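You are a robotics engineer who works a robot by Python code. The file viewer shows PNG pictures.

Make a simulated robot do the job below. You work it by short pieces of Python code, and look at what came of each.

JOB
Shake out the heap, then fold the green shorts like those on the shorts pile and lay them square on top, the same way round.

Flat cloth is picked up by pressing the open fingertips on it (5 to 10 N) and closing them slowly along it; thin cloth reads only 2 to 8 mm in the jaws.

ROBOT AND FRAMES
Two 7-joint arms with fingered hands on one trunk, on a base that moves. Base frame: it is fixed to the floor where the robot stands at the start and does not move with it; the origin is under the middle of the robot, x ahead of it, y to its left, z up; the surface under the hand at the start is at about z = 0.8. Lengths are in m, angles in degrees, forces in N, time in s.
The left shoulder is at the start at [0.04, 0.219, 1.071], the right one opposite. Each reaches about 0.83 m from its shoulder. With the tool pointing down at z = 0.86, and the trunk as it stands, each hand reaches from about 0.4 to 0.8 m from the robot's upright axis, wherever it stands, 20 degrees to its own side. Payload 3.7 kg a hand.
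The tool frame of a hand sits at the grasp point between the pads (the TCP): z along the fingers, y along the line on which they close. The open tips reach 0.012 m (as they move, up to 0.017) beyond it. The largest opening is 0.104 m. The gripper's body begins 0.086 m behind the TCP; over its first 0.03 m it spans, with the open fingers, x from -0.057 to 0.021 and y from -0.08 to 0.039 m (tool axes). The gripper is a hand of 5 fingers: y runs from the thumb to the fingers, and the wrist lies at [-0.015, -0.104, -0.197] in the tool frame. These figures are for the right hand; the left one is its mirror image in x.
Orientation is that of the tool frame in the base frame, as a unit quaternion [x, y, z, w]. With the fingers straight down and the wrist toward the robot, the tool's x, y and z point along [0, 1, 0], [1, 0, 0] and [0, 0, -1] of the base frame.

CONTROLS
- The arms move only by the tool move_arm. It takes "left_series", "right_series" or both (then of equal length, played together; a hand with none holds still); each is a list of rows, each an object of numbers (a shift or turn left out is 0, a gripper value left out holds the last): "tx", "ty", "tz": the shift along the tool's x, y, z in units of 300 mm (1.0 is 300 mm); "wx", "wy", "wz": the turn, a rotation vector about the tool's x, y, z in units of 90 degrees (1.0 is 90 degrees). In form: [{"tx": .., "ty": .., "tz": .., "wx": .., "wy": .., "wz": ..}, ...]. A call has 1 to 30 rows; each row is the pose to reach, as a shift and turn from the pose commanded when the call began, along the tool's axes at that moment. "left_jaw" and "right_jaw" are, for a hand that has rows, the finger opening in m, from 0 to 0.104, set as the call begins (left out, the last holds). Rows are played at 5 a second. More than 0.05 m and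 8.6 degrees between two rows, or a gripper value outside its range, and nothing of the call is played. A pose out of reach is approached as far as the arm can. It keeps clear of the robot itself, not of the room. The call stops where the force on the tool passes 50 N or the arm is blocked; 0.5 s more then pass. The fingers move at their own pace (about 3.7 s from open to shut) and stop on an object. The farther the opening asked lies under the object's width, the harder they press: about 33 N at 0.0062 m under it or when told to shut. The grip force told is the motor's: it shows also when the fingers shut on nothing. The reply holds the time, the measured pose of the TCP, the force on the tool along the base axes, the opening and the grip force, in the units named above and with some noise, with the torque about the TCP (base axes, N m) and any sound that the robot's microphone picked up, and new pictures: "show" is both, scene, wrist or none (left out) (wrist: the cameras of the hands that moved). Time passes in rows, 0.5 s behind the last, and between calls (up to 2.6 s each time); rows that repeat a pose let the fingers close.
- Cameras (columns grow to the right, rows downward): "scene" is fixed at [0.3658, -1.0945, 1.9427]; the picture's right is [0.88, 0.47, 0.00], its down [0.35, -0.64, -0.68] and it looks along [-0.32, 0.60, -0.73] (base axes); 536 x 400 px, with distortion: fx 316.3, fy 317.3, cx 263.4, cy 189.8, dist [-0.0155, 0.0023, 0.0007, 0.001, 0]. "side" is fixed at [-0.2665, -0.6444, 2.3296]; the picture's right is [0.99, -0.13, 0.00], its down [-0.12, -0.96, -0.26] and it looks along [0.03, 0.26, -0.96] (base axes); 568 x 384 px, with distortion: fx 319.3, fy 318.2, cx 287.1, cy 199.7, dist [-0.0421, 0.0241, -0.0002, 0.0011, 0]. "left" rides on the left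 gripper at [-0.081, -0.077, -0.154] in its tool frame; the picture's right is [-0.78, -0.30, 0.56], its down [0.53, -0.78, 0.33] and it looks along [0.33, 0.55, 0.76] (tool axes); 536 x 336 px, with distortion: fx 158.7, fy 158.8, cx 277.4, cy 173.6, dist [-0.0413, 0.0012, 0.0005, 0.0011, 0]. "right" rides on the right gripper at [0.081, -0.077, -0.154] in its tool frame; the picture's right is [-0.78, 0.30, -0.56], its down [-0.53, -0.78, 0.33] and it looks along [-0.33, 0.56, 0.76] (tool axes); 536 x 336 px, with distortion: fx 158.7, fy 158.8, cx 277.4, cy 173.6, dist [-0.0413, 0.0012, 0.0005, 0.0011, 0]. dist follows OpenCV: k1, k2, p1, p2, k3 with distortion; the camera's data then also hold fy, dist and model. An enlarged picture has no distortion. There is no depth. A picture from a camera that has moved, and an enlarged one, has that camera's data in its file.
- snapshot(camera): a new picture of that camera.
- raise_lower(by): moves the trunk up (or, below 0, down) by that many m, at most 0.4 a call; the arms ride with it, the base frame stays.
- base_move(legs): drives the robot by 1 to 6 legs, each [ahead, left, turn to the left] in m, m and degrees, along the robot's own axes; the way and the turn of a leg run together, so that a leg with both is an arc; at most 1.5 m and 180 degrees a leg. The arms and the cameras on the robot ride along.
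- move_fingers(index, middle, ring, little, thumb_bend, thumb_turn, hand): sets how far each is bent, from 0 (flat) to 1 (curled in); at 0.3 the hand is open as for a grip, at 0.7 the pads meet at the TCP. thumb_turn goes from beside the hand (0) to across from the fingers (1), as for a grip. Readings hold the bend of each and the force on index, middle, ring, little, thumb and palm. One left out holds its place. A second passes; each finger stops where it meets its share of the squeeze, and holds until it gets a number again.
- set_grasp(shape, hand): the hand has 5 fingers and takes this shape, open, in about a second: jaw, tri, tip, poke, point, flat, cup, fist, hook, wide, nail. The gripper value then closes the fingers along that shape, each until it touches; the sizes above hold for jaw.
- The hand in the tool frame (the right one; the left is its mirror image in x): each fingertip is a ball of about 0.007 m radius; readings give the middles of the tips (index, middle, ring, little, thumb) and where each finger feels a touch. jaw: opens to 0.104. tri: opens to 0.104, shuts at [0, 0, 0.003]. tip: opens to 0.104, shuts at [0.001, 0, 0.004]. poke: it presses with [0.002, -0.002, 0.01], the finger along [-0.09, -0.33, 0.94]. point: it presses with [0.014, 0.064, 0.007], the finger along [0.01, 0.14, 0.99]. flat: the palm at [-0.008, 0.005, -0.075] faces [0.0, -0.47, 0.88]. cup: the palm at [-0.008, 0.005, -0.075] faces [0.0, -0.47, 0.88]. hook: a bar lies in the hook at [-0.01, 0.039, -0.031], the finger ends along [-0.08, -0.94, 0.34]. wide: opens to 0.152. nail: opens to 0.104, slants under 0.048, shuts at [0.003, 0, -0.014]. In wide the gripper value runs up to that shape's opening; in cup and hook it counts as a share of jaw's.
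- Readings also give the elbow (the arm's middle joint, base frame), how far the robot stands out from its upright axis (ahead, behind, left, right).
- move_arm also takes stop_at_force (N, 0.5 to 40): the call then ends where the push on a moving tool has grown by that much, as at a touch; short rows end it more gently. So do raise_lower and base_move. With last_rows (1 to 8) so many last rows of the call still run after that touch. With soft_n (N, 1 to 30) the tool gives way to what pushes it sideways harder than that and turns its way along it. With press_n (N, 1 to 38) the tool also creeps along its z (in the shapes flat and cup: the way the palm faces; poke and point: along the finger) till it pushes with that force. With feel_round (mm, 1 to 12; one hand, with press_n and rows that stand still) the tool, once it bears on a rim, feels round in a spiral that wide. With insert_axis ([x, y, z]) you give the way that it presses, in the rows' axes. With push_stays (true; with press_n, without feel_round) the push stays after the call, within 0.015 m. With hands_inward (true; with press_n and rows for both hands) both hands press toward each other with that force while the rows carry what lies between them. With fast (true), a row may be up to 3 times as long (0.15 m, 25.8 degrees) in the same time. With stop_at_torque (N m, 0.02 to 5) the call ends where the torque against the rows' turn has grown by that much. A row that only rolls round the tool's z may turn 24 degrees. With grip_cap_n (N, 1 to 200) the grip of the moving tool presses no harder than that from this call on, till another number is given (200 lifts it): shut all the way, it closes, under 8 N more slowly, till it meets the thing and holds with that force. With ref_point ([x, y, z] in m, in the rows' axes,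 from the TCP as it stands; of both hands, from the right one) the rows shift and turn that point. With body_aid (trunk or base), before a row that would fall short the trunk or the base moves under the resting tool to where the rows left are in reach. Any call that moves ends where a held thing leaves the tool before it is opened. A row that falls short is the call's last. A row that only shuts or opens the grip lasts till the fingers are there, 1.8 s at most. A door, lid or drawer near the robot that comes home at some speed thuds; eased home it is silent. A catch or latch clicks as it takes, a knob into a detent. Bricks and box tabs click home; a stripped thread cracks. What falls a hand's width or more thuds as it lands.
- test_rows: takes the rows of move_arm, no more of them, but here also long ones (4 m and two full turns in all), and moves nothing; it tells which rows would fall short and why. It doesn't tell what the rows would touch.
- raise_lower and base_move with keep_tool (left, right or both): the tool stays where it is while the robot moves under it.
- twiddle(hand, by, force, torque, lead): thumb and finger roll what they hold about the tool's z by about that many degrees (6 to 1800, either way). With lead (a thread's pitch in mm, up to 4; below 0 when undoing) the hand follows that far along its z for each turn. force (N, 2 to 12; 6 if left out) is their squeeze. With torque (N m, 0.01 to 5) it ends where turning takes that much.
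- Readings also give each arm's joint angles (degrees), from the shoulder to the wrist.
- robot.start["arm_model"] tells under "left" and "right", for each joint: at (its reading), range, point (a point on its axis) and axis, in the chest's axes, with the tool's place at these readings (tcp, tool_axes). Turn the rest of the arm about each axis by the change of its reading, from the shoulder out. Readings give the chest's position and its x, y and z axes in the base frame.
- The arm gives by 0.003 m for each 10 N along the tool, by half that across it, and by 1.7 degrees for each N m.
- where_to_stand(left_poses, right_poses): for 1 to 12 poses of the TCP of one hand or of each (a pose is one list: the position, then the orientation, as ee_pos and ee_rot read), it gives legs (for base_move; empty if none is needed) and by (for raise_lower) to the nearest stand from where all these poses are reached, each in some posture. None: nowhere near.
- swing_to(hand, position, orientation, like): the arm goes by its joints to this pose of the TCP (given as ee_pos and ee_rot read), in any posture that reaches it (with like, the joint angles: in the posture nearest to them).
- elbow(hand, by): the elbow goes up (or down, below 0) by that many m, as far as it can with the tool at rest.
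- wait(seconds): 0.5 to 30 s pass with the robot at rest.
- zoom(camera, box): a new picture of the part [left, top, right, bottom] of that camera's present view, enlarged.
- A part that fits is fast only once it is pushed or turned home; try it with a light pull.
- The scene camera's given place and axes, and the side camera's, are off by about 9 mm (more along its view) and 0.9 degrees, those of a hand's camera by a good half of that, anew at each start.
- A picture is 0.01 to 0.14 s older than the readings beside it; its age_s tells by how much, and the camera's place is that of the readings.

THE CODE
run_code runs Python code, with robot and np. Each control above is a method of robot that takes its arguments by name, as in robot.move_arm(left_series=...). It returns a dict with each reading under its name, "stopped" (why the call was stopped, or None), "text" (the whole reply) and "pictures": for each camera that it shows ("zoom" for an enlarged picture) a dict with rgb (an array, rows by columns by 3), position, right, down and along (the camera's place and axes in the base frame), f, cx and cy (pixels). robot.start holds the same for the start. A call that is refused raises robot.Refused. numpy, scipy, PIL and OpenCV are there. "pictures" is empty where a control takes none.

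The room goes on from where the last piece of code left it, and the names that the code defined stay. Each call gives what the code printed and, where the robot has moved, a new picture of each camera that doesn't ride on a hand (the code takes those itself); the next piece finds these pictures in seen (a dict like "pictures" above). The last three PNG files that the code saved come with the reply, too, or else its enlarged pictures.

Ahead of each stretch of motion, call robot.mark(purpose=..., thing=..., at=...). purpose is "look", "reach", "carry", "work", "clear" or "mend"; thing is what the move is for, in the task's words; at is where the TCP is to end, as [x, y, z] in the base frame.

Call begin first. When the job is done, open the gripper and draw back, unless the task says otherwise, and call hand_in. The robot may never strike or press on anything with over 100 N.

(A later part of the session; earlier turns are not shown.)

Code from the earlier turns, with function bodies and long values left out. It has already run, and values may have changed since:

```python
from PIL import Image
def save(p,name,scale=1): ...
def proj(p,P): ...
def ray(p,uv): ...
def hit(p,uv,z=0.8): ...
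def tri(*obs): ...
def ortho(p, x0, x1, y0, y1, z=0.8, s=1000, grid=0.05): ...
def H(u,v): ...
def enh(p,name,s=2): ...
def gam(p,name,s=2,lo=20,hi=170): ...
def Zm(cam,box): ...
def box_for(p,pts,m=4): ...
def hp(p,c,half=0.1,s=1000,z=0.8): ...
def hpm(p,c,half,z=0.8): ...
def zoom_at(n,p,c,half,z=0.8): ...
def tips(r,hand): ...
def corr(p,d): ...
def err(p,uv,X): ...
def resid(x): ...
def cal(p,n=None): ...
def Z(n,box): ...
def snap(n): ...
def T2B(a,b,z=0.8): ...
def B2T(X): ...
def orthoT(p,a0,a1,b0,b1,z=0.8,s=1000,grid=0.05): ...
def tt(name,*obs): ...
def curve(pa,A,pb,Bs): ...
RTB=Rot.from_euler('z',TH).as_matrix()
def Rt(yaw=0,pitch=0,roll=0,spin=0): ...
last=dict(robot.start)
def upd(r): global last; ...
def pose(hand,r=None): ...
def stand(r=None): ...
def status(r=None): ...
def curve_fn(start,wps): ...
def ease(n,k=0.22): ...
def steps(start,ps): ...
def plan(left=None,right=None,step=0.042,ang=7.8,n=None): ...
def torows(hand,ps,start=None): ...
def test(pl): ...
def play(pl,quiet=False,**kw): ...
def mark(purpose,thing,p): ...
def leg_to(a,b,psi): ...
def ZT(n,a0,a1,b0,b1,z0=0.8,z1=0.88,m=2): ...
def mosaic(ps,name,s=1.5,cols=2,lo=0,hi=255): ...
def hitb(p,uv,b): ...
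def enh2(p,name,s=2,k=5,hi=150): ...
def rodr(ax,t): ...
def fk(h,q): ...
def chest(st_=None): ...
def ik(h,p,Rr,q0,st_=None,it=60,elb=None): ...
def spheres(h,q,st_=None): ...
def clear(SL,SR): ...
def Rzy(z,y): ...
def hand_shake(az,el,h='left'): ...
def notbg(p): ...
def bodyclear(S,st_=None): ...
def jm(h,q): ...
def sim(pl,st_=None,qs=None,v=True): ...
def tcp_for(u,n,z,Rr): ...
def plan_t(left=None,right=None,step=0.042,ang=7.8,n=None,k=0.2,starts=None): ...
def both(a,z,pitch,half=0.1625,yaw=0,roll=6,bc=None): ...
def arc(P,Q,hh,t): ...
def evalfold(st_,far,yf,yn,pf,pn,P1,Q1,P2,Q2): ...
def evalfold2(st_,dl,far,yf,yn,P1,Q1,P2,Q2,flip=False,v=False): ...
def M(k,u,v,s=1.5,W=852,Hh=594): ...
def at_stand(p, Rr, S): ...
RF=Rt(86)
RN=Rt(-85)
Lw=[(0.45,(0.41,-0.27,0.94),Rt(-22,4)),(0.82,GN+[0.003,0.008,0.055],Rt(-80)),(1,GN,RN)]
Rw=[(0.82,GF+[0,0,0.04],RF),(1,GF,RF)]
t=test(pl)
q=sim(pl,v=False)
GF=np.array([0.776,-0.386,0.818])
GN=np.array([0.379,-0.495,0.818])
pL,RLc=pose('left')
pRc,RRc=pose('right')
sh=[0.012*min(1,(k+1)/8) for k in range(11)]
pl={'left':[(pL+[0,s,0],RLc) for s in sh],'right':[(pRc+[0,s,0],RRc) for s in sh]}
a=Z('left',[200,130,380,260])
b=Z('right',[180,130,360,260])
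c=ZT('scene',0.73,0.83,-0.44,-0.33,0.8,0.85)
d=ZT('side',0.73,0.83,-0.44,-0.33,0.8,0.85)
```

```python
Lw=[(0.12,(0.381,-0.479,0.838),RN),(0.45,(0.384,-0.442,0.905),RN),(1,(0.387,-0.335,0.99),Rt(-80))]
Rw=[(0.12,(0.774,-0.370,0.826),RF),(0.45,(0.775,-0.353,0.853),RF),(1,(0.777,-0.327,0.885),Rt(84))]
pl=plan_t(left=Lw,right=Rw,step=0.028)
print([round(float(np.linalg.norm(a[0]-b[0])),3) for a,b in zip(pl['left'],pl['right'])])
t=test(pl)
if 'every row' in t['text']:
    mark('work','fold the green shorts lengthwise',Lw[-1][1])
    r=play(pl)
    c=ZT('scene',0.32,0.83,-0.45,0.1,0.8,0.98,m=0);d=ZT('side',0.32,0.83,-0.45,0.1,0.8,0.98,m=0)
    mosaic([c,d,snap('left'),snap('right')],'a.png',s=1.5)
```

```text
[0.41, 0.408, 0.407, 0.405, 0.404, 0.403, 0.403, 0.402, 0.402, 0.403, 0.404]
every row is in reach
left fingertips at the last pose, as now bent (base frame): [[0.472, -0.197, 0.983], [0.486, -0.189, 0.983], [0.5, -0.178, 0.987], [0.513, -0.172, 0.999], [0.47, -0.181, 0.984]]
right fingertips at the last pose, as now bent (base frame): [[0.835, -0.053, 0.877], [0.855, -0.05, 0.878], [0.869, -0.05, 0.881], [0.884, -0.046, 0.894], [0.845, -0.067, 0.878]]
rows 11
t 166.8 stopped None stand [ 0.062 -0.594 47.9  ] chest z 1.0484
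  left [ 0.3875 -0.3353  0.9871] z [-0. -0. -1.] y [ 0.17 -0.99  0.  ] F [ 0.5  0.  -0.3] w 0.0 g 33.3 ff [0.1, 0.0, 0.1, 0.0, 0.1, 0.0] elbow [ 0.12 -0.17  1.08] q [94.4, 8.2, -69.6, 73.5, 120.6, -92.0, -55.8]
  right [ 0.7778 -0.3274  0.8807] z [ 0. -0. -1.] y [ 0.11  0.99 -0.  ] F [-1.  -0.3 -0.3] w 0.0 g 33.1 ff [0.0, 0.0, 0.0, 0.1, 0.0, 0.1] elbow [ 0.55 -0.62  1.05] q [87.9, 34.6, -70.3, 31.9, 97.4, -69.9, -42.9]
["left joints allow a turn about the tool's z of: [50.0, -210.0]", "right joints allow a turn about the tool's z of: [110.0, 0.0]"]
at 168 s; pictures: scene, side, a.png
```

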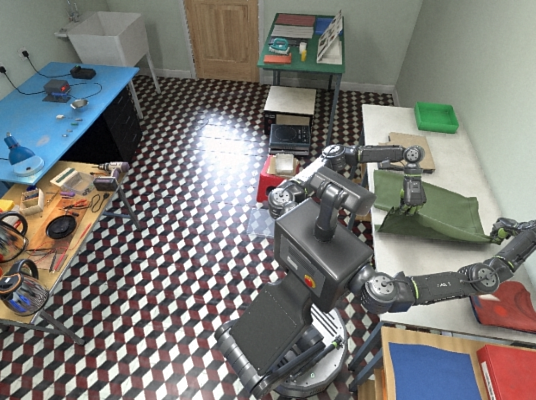

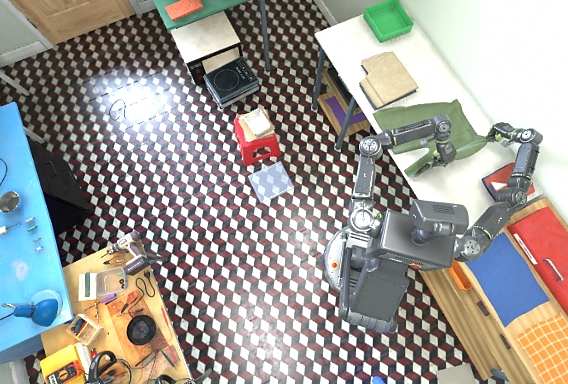

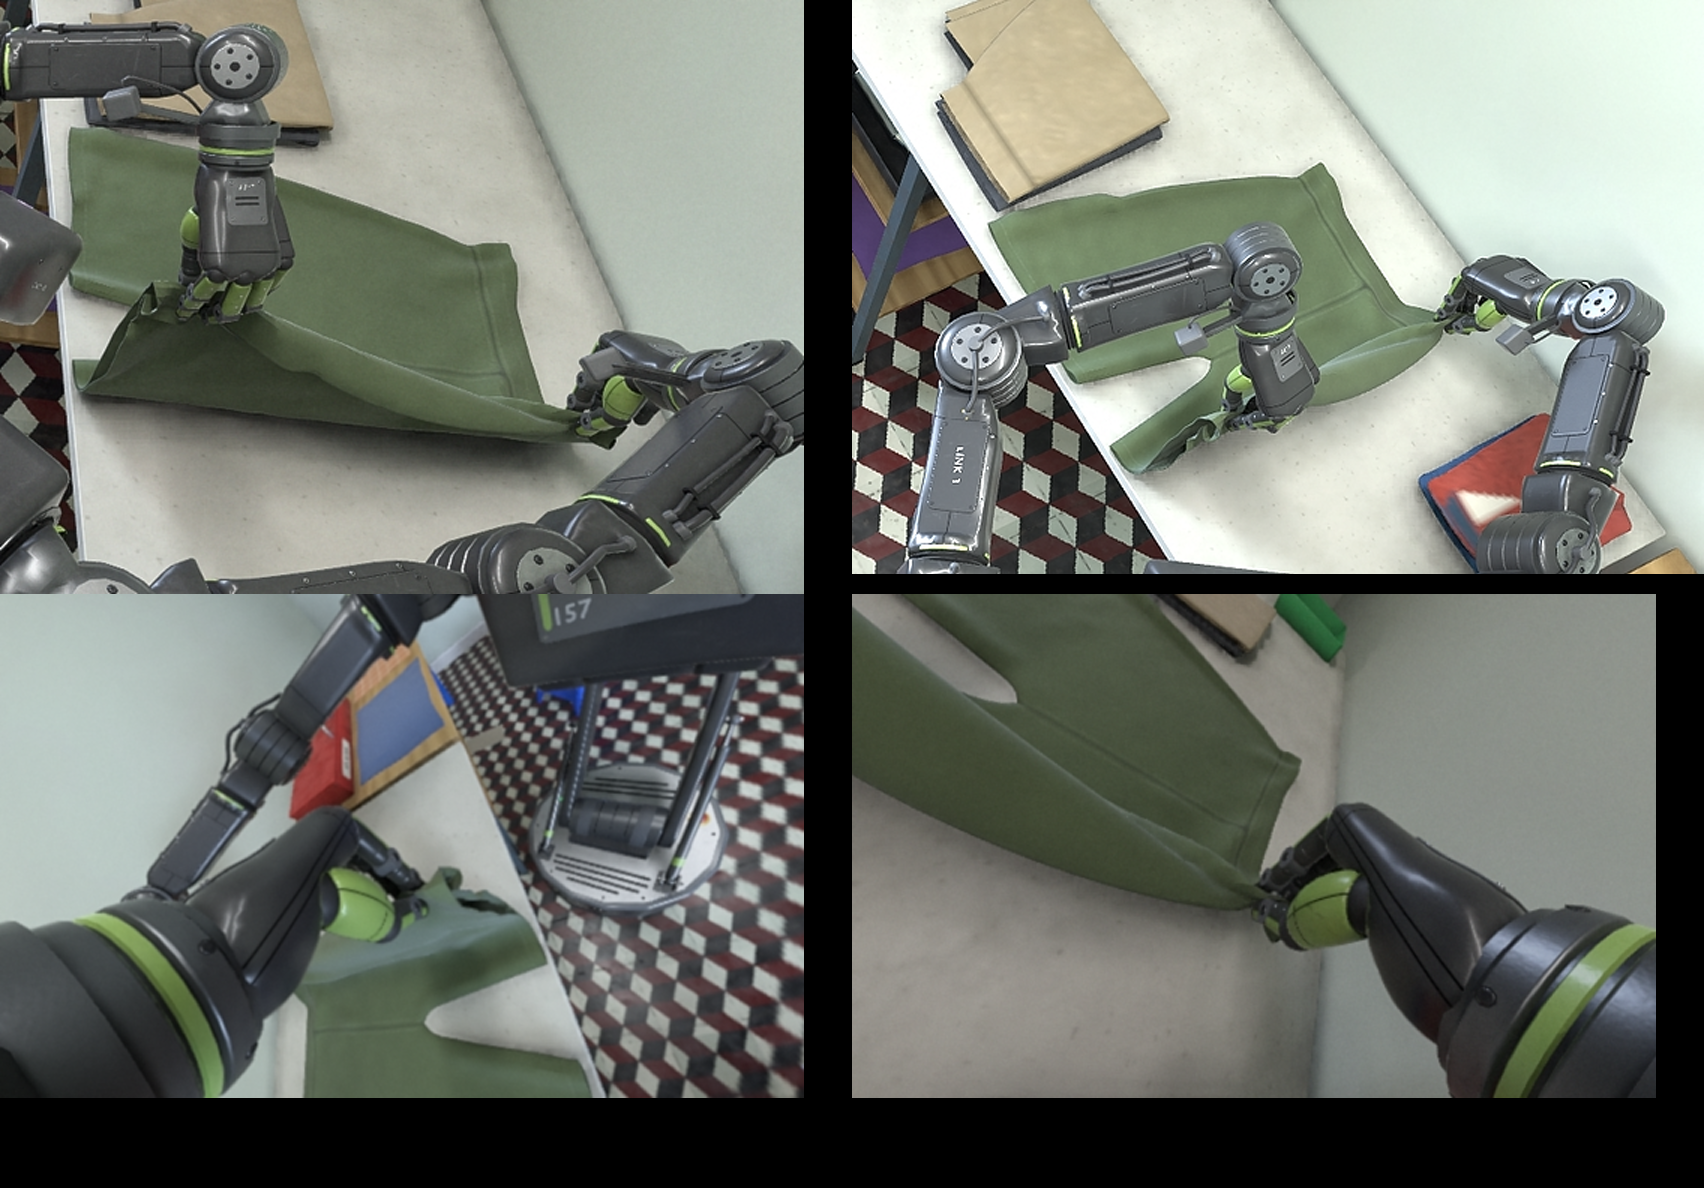

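```python
a0,b0,h=stand()
lg=leg_to(a0+0.002,b0+0.205,h);print(lg)
mark('work','fold the green shorts lengthwise',pose('left')[0]+[0,0.205,0])
r=upd(robot.base_move(legs=[lg]));status()
c=ZT('scene',0.32,0.83,-0.3,0.1,0.8,0.98,m=0);d=ZT('side',0.32,0.83,-0.3,0.1,0.8,0.98,m=0)
mosaic([c,d,snap('left'),snap('right')],'a.png',s=1.5)
```

```text
[0.1534, 0.136, 0.0]
t 169.9 stopped None stand [ 0.065 -0.39  48.   ] chest z 1.0483
  left [ 0.3906 -0.1292  0.987 ] z [-0. -0. -1.] y [ 0.17 -0.99  0.  ] F [ 0.8  0.2 -0.1] w 0.0 g 32.5 ff [0.0, 0.0, 0.1, 0.0, 0.0, 0.1] elbow [0.12 0.04 1.08] q [94.4, 8.2, -69.6, 73.5, 120.6, -91.9, -55.7]
  right [ 0.7808 -0.1213  0.8811] z [ 0. -0. -1.] y [ 0.11  0.99 -0.  ] F [-0.9 -0.4 -0.6] w 0.0 g 33.4 ff [0.0, 0.1, 0.1, 0.0, 0.0, 0.0] elbow [ 0.56 -0.41  1.05] q [87.9, 34.7, -70.3, 32.0, 97.4, -69.9, -42.8]
at 170 s; pictures: scene, side, a.png
```

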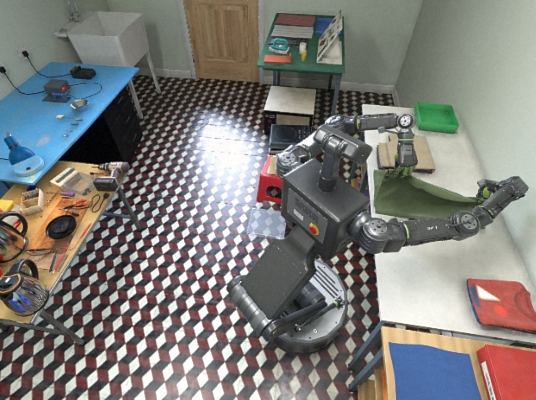

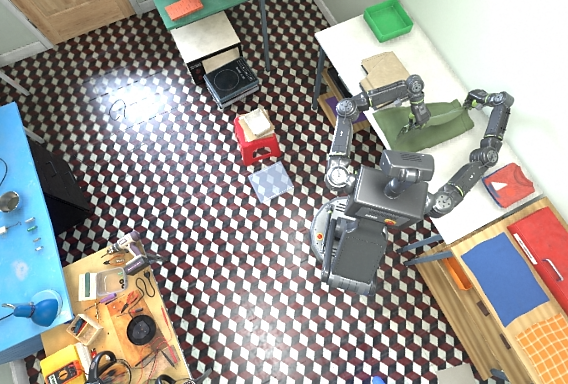

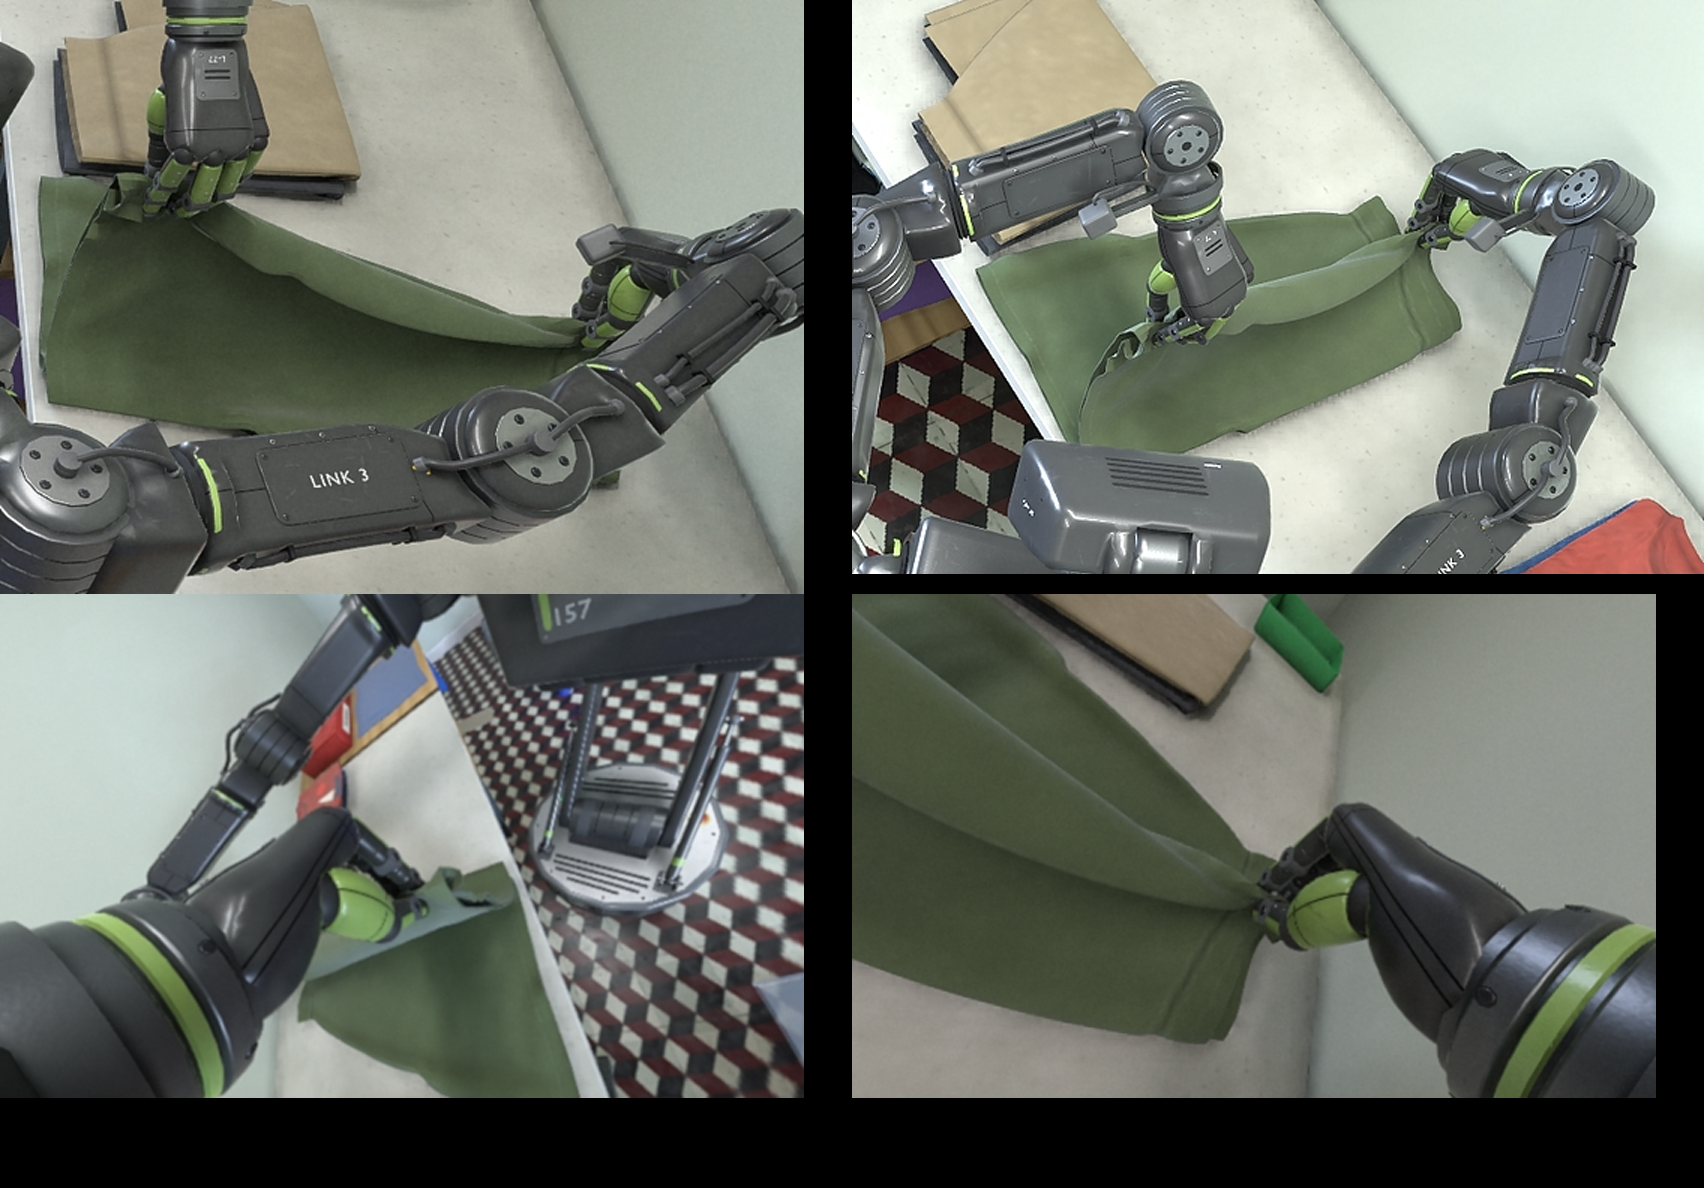

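```python
import inspect
status()
```

```text
t 169.9 stopped None stand [ 0.065 -0.39  48.   ] chest z 1.0483
  left [ 0.3906 -0.1292  0.987 ] z [-0. -0. -1.] y [ 0.17 -0.99  0.  ] F [ 0.8  0.2 -0.1] w 0.0 g 32.5 ff [0.0, 0.0, 0.1, 0.0, 0.0, 0.1] elbow [0.12 0.04 1.08] q [94.4, 8.2, -69.6, 73.5, 120.6, -91.9, -55.7]
  right [ 0.7808 -0.1213  0.8811] z [ 0. -0. -1.] y [ 0.11  0.99 -0.  ] F [-0.9 -0.4 -0.6] w 0.0 g 33.4 ff [0.0, 0.1, 0.1, 0.0, 0.0, 0.0] elbow [ 0.56 -0.41  1.05] q [87.9, 34.7, -70.3, 32.0, 97.4, -69.9, -42.8]
at 170 s; pictures: none, as the robot has not moved
```

```python
zs=ZT('scene',0.3,0.9,-0.35,0.42,0.8,1.0)
zd=ZT('side',0.3,0.9,-0.35,0.42,0.8,1.0)
pl_=snap('left');pr_=snap('right')
save(zs,'a.png',1.5);save(zd,'b.png',1.5)
mosaic([pl_,pr_],'c.png',s=1.8,hi=200)
print(zs['rgb'].shape,zd['rgb'].shape)
```

```text
(396, 536, 3) (383, 568, 3)
at 170 s; pictures: a.png, b.png, c.png
```

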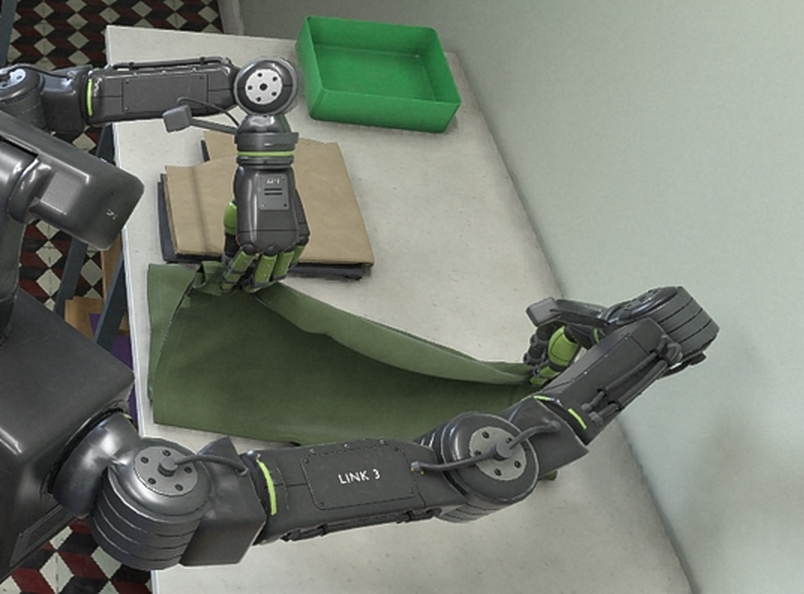

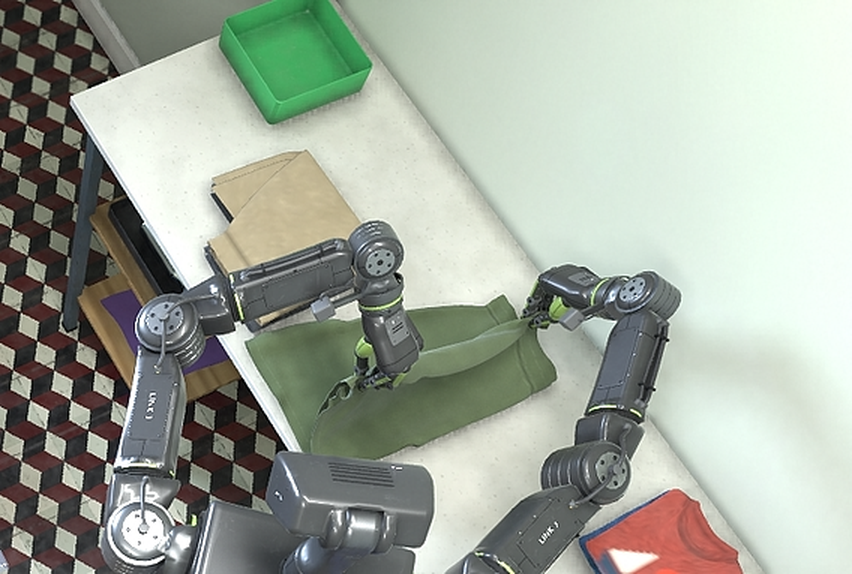

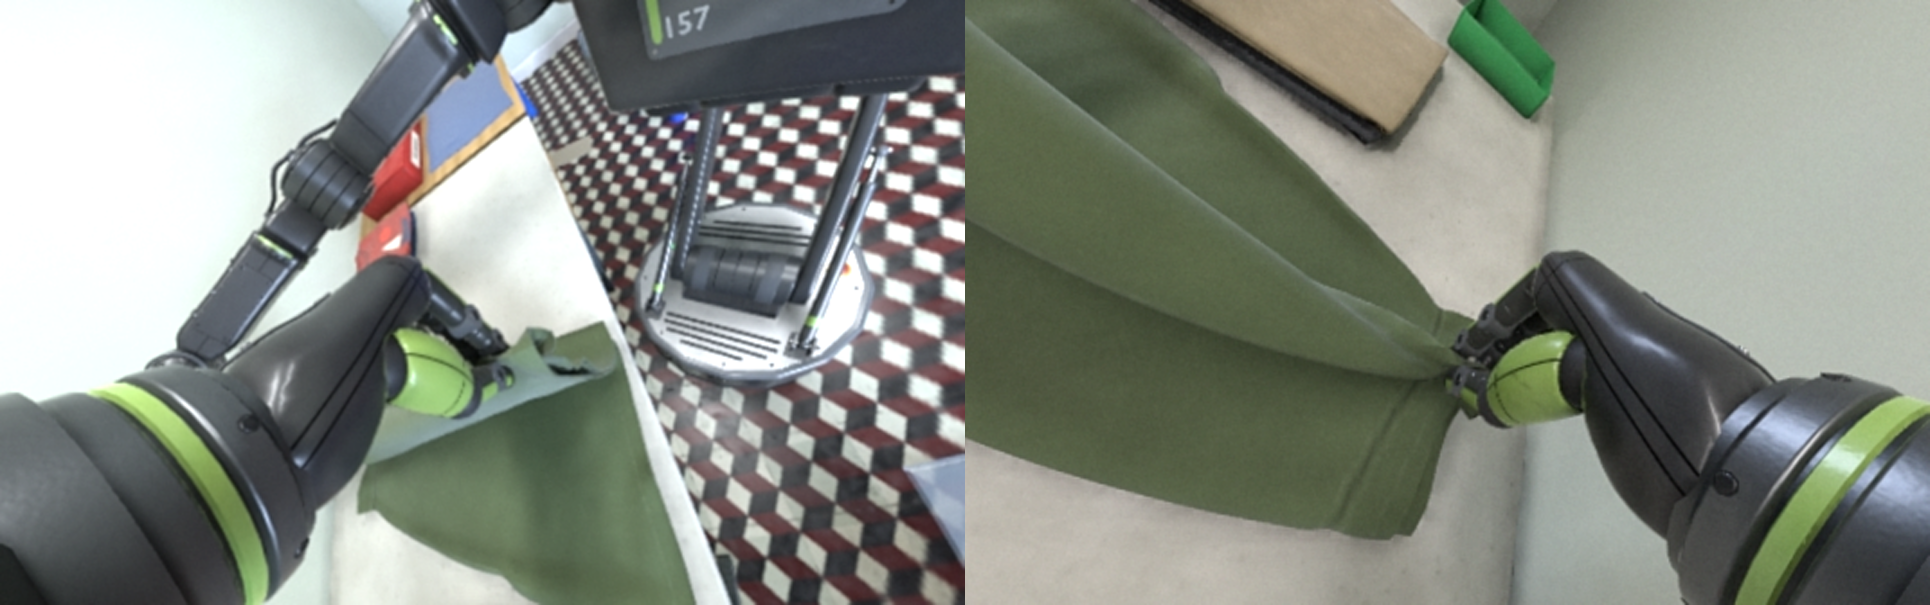

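```python
pl=plan_t(left=[(0.5,(0.392,-0.03,0.935),Rt(-78)),(1,(0.396,0.039,0.838),Rt(-75))],
          right=[(0.5,(0.781,-0.104,0.862),Rt(84)),(1,(0.781,-0.091,0.835),Rt(84))],step=0.022)
for (p,_),(q,_) in zip(pl['left'],pl['right']): print(p.round(3),q.round(3),np.linalg.norm(p-q).round(4))
r=test(pl)
if 'every row' in r['text']:
    mark('work','green shorts: fold in half lengthwise',(0.396,0.039,0.838))
    play(pl)
    zs=ZT('scene',0.3,0.9,-0.3,0.2,0.8,0.9)
    zd=ZT('side',0.3,0.9,-0.3,0.2,0.8,0.9)
    pl_=snap('left');pr_=snap('right')
    save(zs,'a.png',1.7);save(zd,'b.png',1.7)
    mosaic([pl_,pr_],'c.png',s=1.8,hi=200)
```

```text
[ 0.391 -0.123  0.985] [ 0.781 -0.12   0.88 ] 0.4041
[ 0.391 -0.11   0.981] [ 0.781 -0.118  0.878] 0.4036
[ 0.391 -0.093  0.974] [ 0.781 -0.115  0.876] 0.403
[ 0.391 -0.076  0.966] [ 0.781 -0.112  0.872] 0.4026
[ 0.391 -0.059  0.956] [ 0.781 -0.109  0.869] 0.4024
[ 0.392 -0.044  0.946] [ 0.781 -0.107  0.866] 0.4024
[ 0.392 -0.03   0.935] [ 0.781 -0.104  0.862] 0.4026
[ 0.392 -0.017  0.923] [ 0.781 -0.102  0.858] 0.403
[ 0.393 -0.004  0.909] [ 0.781 -0.099  0.854] 0.4033
[0.394 0.008 0.893] [ 0.781 -0.097  0.85 ] 0.4037
[0.394 0.019 0.876] [ 0.781 -0.095  0.845] 0.4043
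[0.395 0.029 0.858] [ 0.781 -0.093  0.84 ] 0.4052
[0.396 0.036 0.845] [ 0.781 -0.092  0.837] 0.4059
[0.396 0.039 0.838] [ 0.781 -0.091  0.835] 0.4064
every row is in reach
left fingertips at the last pose, as now bent (base frame): [[0.358, 0.159, 0.834], [0.372, 0.169, 0.834], [0.385, 0.181, 0.838], [0.397, 0.188, 0.85], [0.356, 0.174, 0.835]]
right fingertips at the last pose, as now bent (base frame): [[0.761, 0.172, 0.83], [0.781, 0.174, 0.831], [0.795, 0.174, 0.835], [0.81, 0.179, 0.848], [0.77, 0.158, 0.832]]
rows 14
t 174.6 stopped None stand [ 0.064 -0.39  48.   ] chest z 1.0482
  left [0.3972 0.039  0.8381] z [-0. -0. -1.] y [ 0.25 -0.97  0.  ] F [ 3.1 -1.6  0.3] w 0.0 g 32.7 ff [0.0, 0.0, 0.1, 0.0, 0.0, 0.1] elbow [0.1  0.05 1.01] q [82.7, 11.5, -73.7, 46.4, 111.8, -94.5, -86.9]
  right [ 0.7801 -0.0907  0.8344] z [ 0. -0. -1.] y [ 0.11  0.99 -0.  ] F [-2.8  1.2 -0.5] w 0.0 g 33.3 ff [0.0, 0.0, 0.1, 0.0, 0.0, 0.0] elbow [ 0.53 -0.35  1.03] q [83.5, 18.6, -10.6, 10.4, 42.7, -71.8, -56.5]
["left joints allow a turn about the tool's z of: [20.0, -240.0]", "right joints allow a turn about the tool's z of: [100.0, 0.0]"]
at 175 s; pictures: scene, side, a.png, b.png, c.png
```

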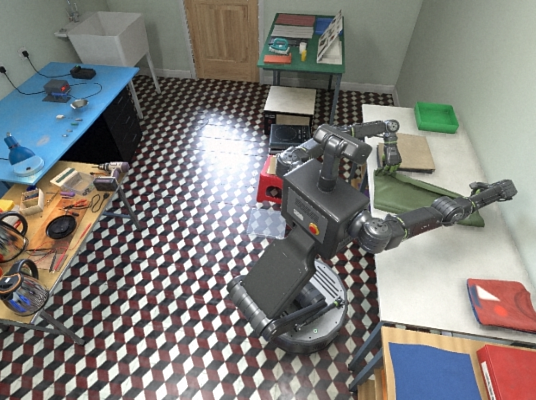

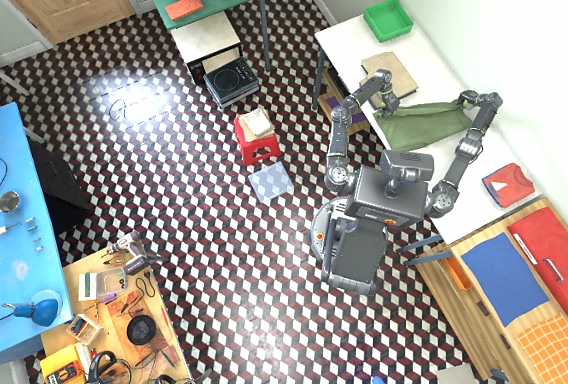

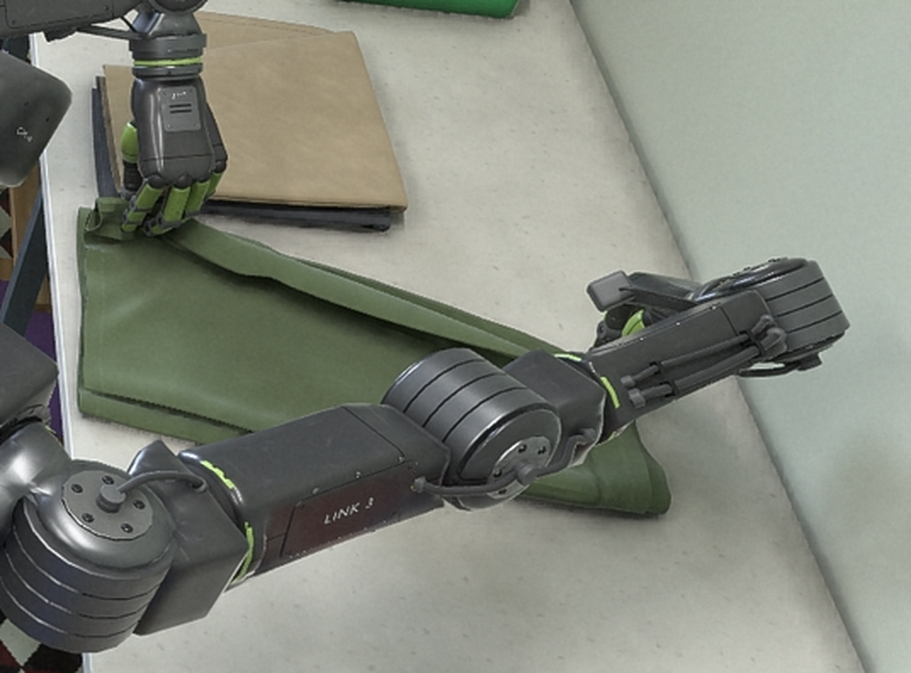

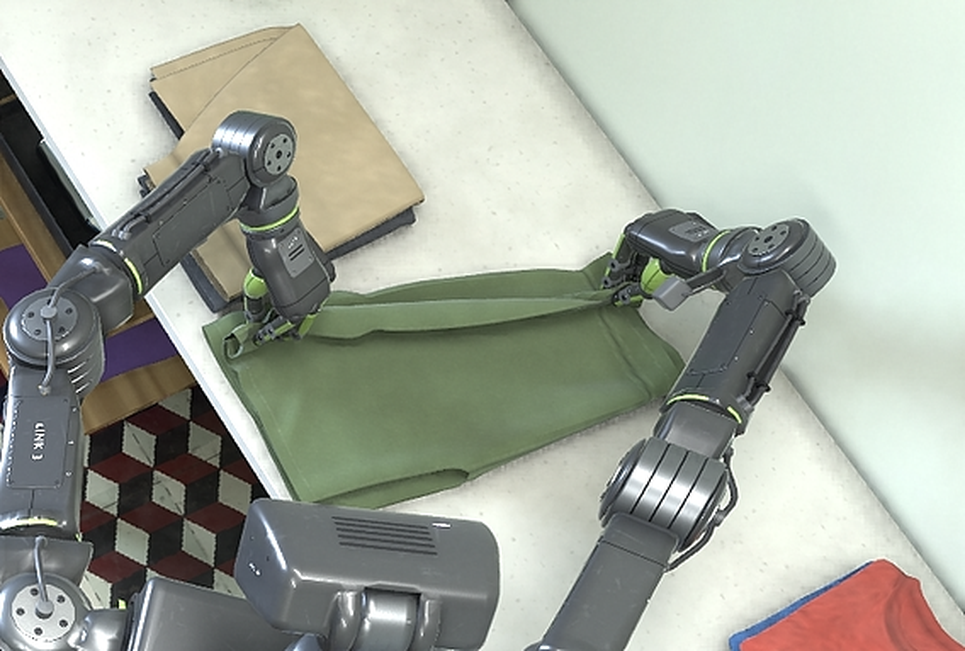

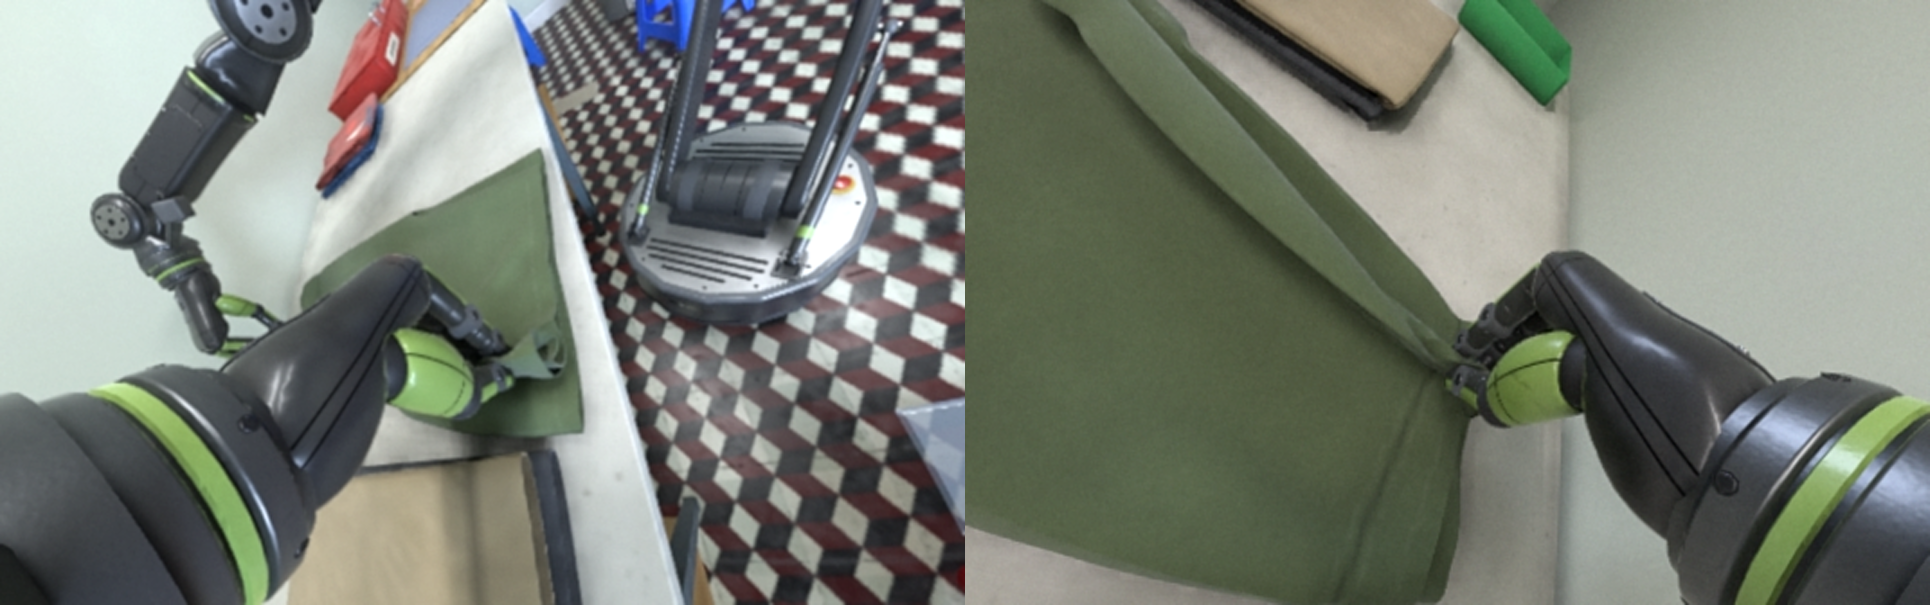

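```python
o1=orthoT(zd,0.3,0.88,-0.3,0.16,z=0.812,s=1700)
o2=orthoT(zs,0.3,0.88,-0.3,0.16,z=0.812,s=1700)
print(type(o1))
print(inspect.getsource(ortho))
```

```text
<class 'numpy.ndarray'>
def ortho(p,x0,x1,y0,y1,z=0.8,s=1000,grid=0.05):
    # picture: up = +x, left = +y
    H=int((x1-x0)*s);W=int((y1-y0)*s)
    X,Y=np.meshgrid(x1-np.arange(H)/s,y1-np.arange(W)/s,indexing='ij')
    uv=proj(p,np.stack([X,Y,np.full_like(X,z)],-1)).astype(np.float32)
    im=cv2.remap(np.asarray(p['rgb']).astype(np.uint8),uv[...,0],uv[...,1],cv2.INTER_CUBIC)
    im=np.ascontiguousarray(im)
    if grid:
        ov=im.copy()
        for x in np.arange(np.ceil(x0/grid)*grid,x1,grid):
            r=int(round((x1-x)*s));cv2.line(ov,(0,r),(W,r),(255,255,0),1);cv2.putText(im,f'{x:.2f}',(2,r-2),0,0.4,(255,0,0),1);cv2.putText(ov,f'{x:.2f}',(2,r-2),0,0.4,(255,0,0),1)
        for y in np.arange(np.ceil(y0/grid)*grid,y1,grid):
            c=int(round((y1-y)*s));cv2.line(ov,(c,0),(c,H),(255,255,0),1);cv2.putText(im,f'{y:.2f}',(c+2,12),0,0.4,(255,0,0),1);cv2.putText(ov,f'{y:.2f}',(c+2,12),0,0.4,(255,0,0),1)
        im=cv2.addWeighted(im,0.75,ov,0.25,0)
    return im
at 175 s; pictures: none, as the robot has not moved
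```

```python
Image.fromarray(np.hstack([o1,o2])).save('a.png')
o3=orthoT(pr_,0.3,0.88,-0.3,0.16,z=0.812,s=1700);o4=orthoT(pl_,0.3,0.88,-0.3,0.16,z=0.812,s=1700)
Image.fromarray(np.hstack([o3,o4])).save('b.png')
```

```text
at 175 s; pictures: a.png, b.png
```

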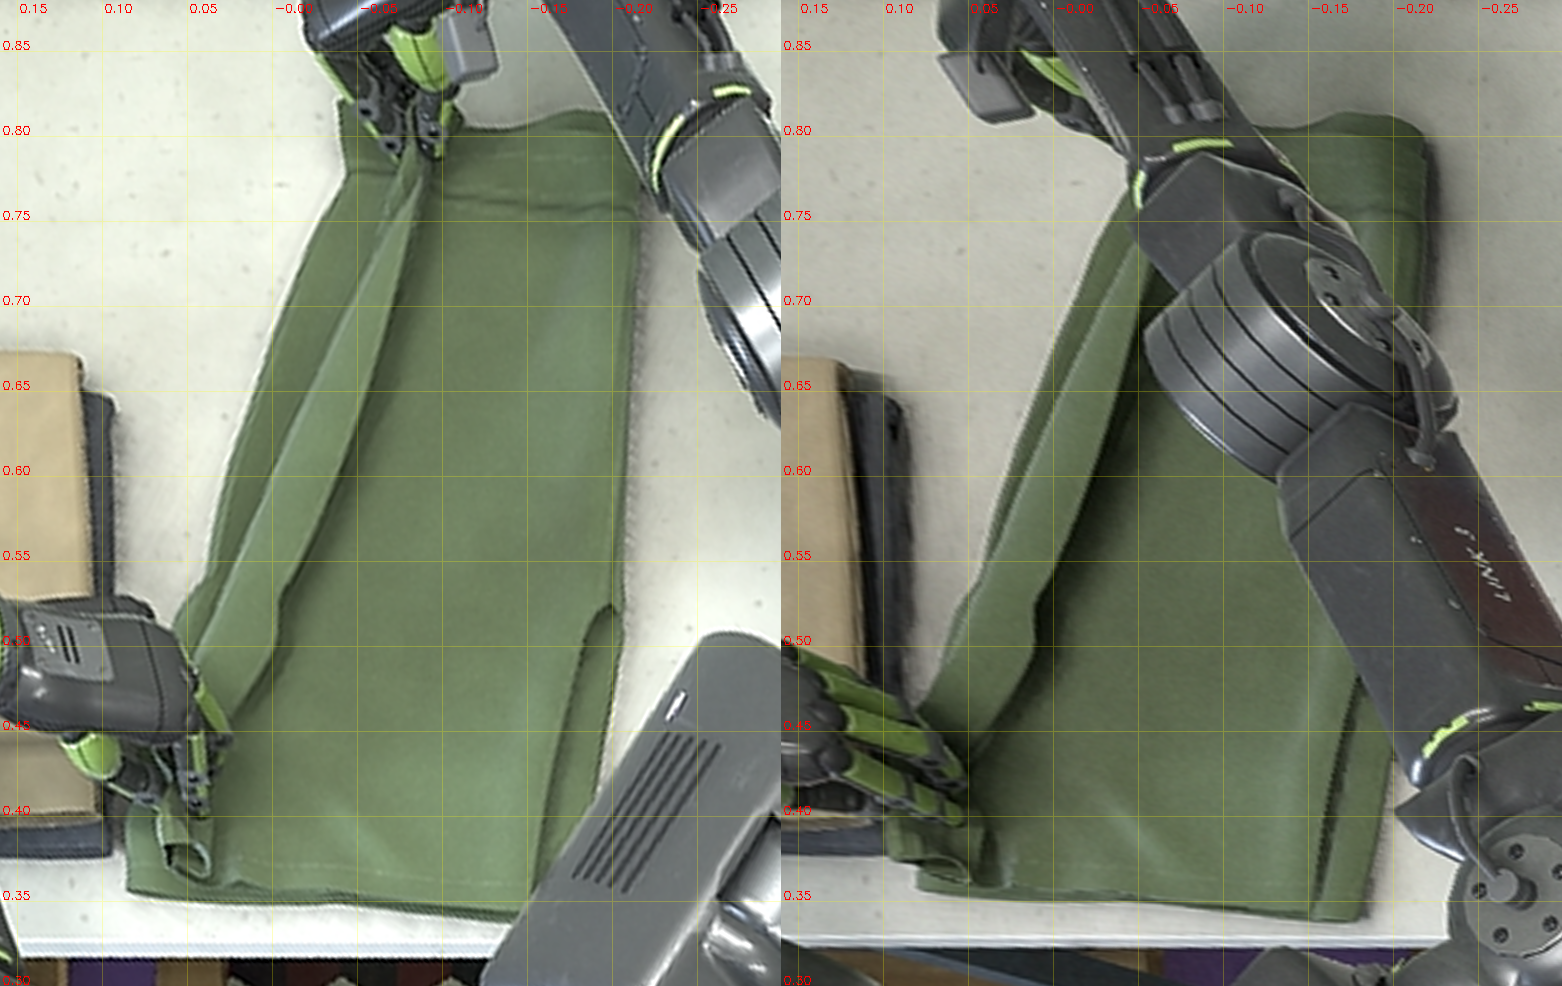

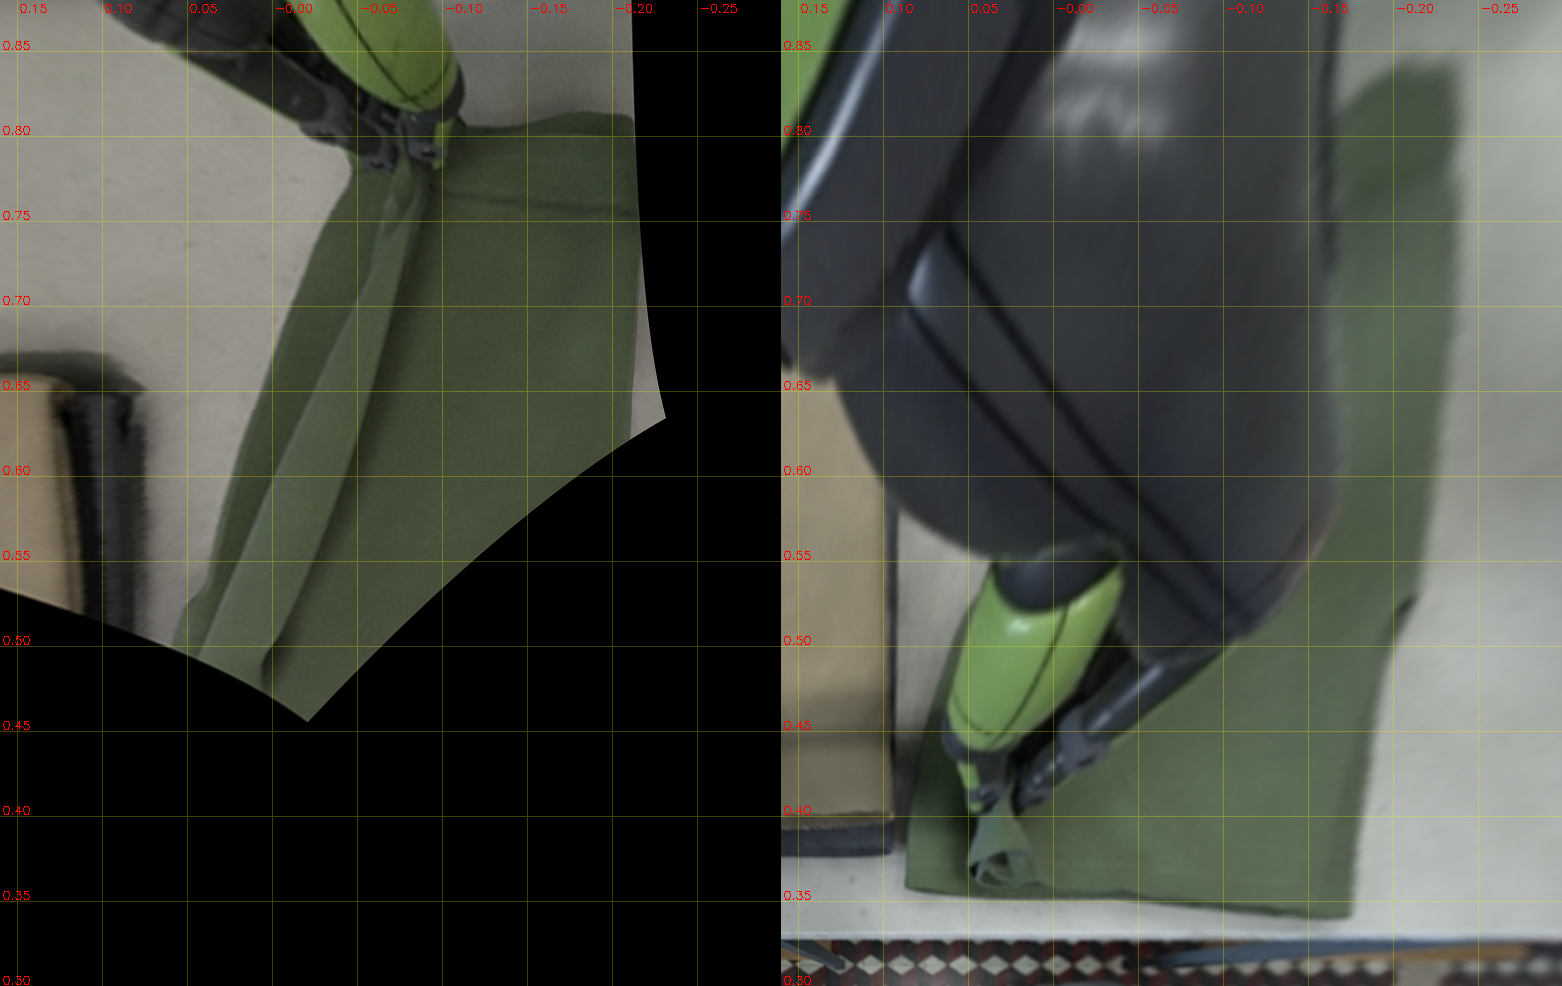

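```python
pl=plan_t(left=[(0.22,(0.394,-0.03,0.925),Rt(-78)),(0.5,(0.391,-0.125,0.983),Rt(-80)),(0.77,(0.391,-0.045,0.925),Rt(-78)),(1,(0.390,0.018,0.836),Rt(-76))],
          right=[(0.22,(0.781,-0.102,0.858),Rt(84)),(0.5,(0.781,-0.118,0.878),Rt(84)),(0.77,(0.781,-0.104,0.860),Rt(84)),(1,(0.781,-0.092,0.834),Rt(84))],step=0.03)
print(len(pl['left']),[np.linalg.norm(p-q).round(4) for (p,_),(q,_) in zip(pl['left'],pl['right'])])
r=test(pl)
if 'every row' in r['text'] and len(pl['left'])<=30:
    mark('mend','green shorts: line the upper leg up with the lower one',(0.390,0.018,0.836))
    play(pl)
    zs=ZT('scene',0.3,0.9,-0.3,0.2,0.8,0.9)
    zd=ZT('side',0.3,0.9,-0.3,0.2,0.8,0.9)
    pl_=snap('left');pr_=snap('right')
    o1=orthoT(zd,0.3,0.88,-0.3,0.16,z=0.812,s=1700)
    o2=orthoT(zs,0.3,0.88,-0.3,0.16,z=0.812,s=1700)
    Image.fromarray(np.hstack([o1,o2])).save('a.png')
    mosaic([pl_,pr_],'c.png',s=1.8,hi=200)
```

```text
1 [np.float64(0.4062)]
every row is in reach
left fingertips at the last pose, as now bent (base frame): [[0.358, 0.136, 0.832], [0.373, 0.147, 0.832], [0.386, 0.158, 0.835], [0.397, 0.166, 0.848], [0.356, 0.152, 0.833]]
right fingertips at the last pose, as now bent (base frame): [[0.762, 0.171, 0.83], [0.781, 0.173, 0.831], [0.797, 0.173, 0.835], [0.811, 0.178, 0.848], [0.771, 0.157, 0.831]]
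rows 1
t 175.6 stopped None stand [ 0.064 -0.39  48.   ] chest z 1.0483
  left [0.3898 0.019  0.8351] z [-0.    0.01 -1.  ] y [ 0.25 -0.97 -0.01] F [ 3.3 -0.7  0.6] w 0.0 g 33.7 ff [0.0, 0.0, 0.0, 0.0, 0.0, 0.0] elbow [0.09 0.06 1.01] q [81.1, 14.5, -73.5, 56.0, 111.1, -91.9, -81.5]
  right [ 0.7808 -0.0919  0.8342] z [ 0. -0. -1.] y [ 0.11  0.99 -0.  ] F [-3.4  1.1 -0.4] w 0.0 g 33.2 ff [0.0, 0.0, 0.0, 0.0, 0.0, 0.1] elbow [ 0.53 -0.35  1.04] q [84.1, 18.6, -10.6, 9.1, 42.7, -71.4, -57.1]
["left joints allow a turn about the tool's z of: [40.0, -250.0]", "right joints allow a turn about the tool's z of: [100.0, 0.0]"]
at 176 s; pictures: scene, side, a.png, c.png
```

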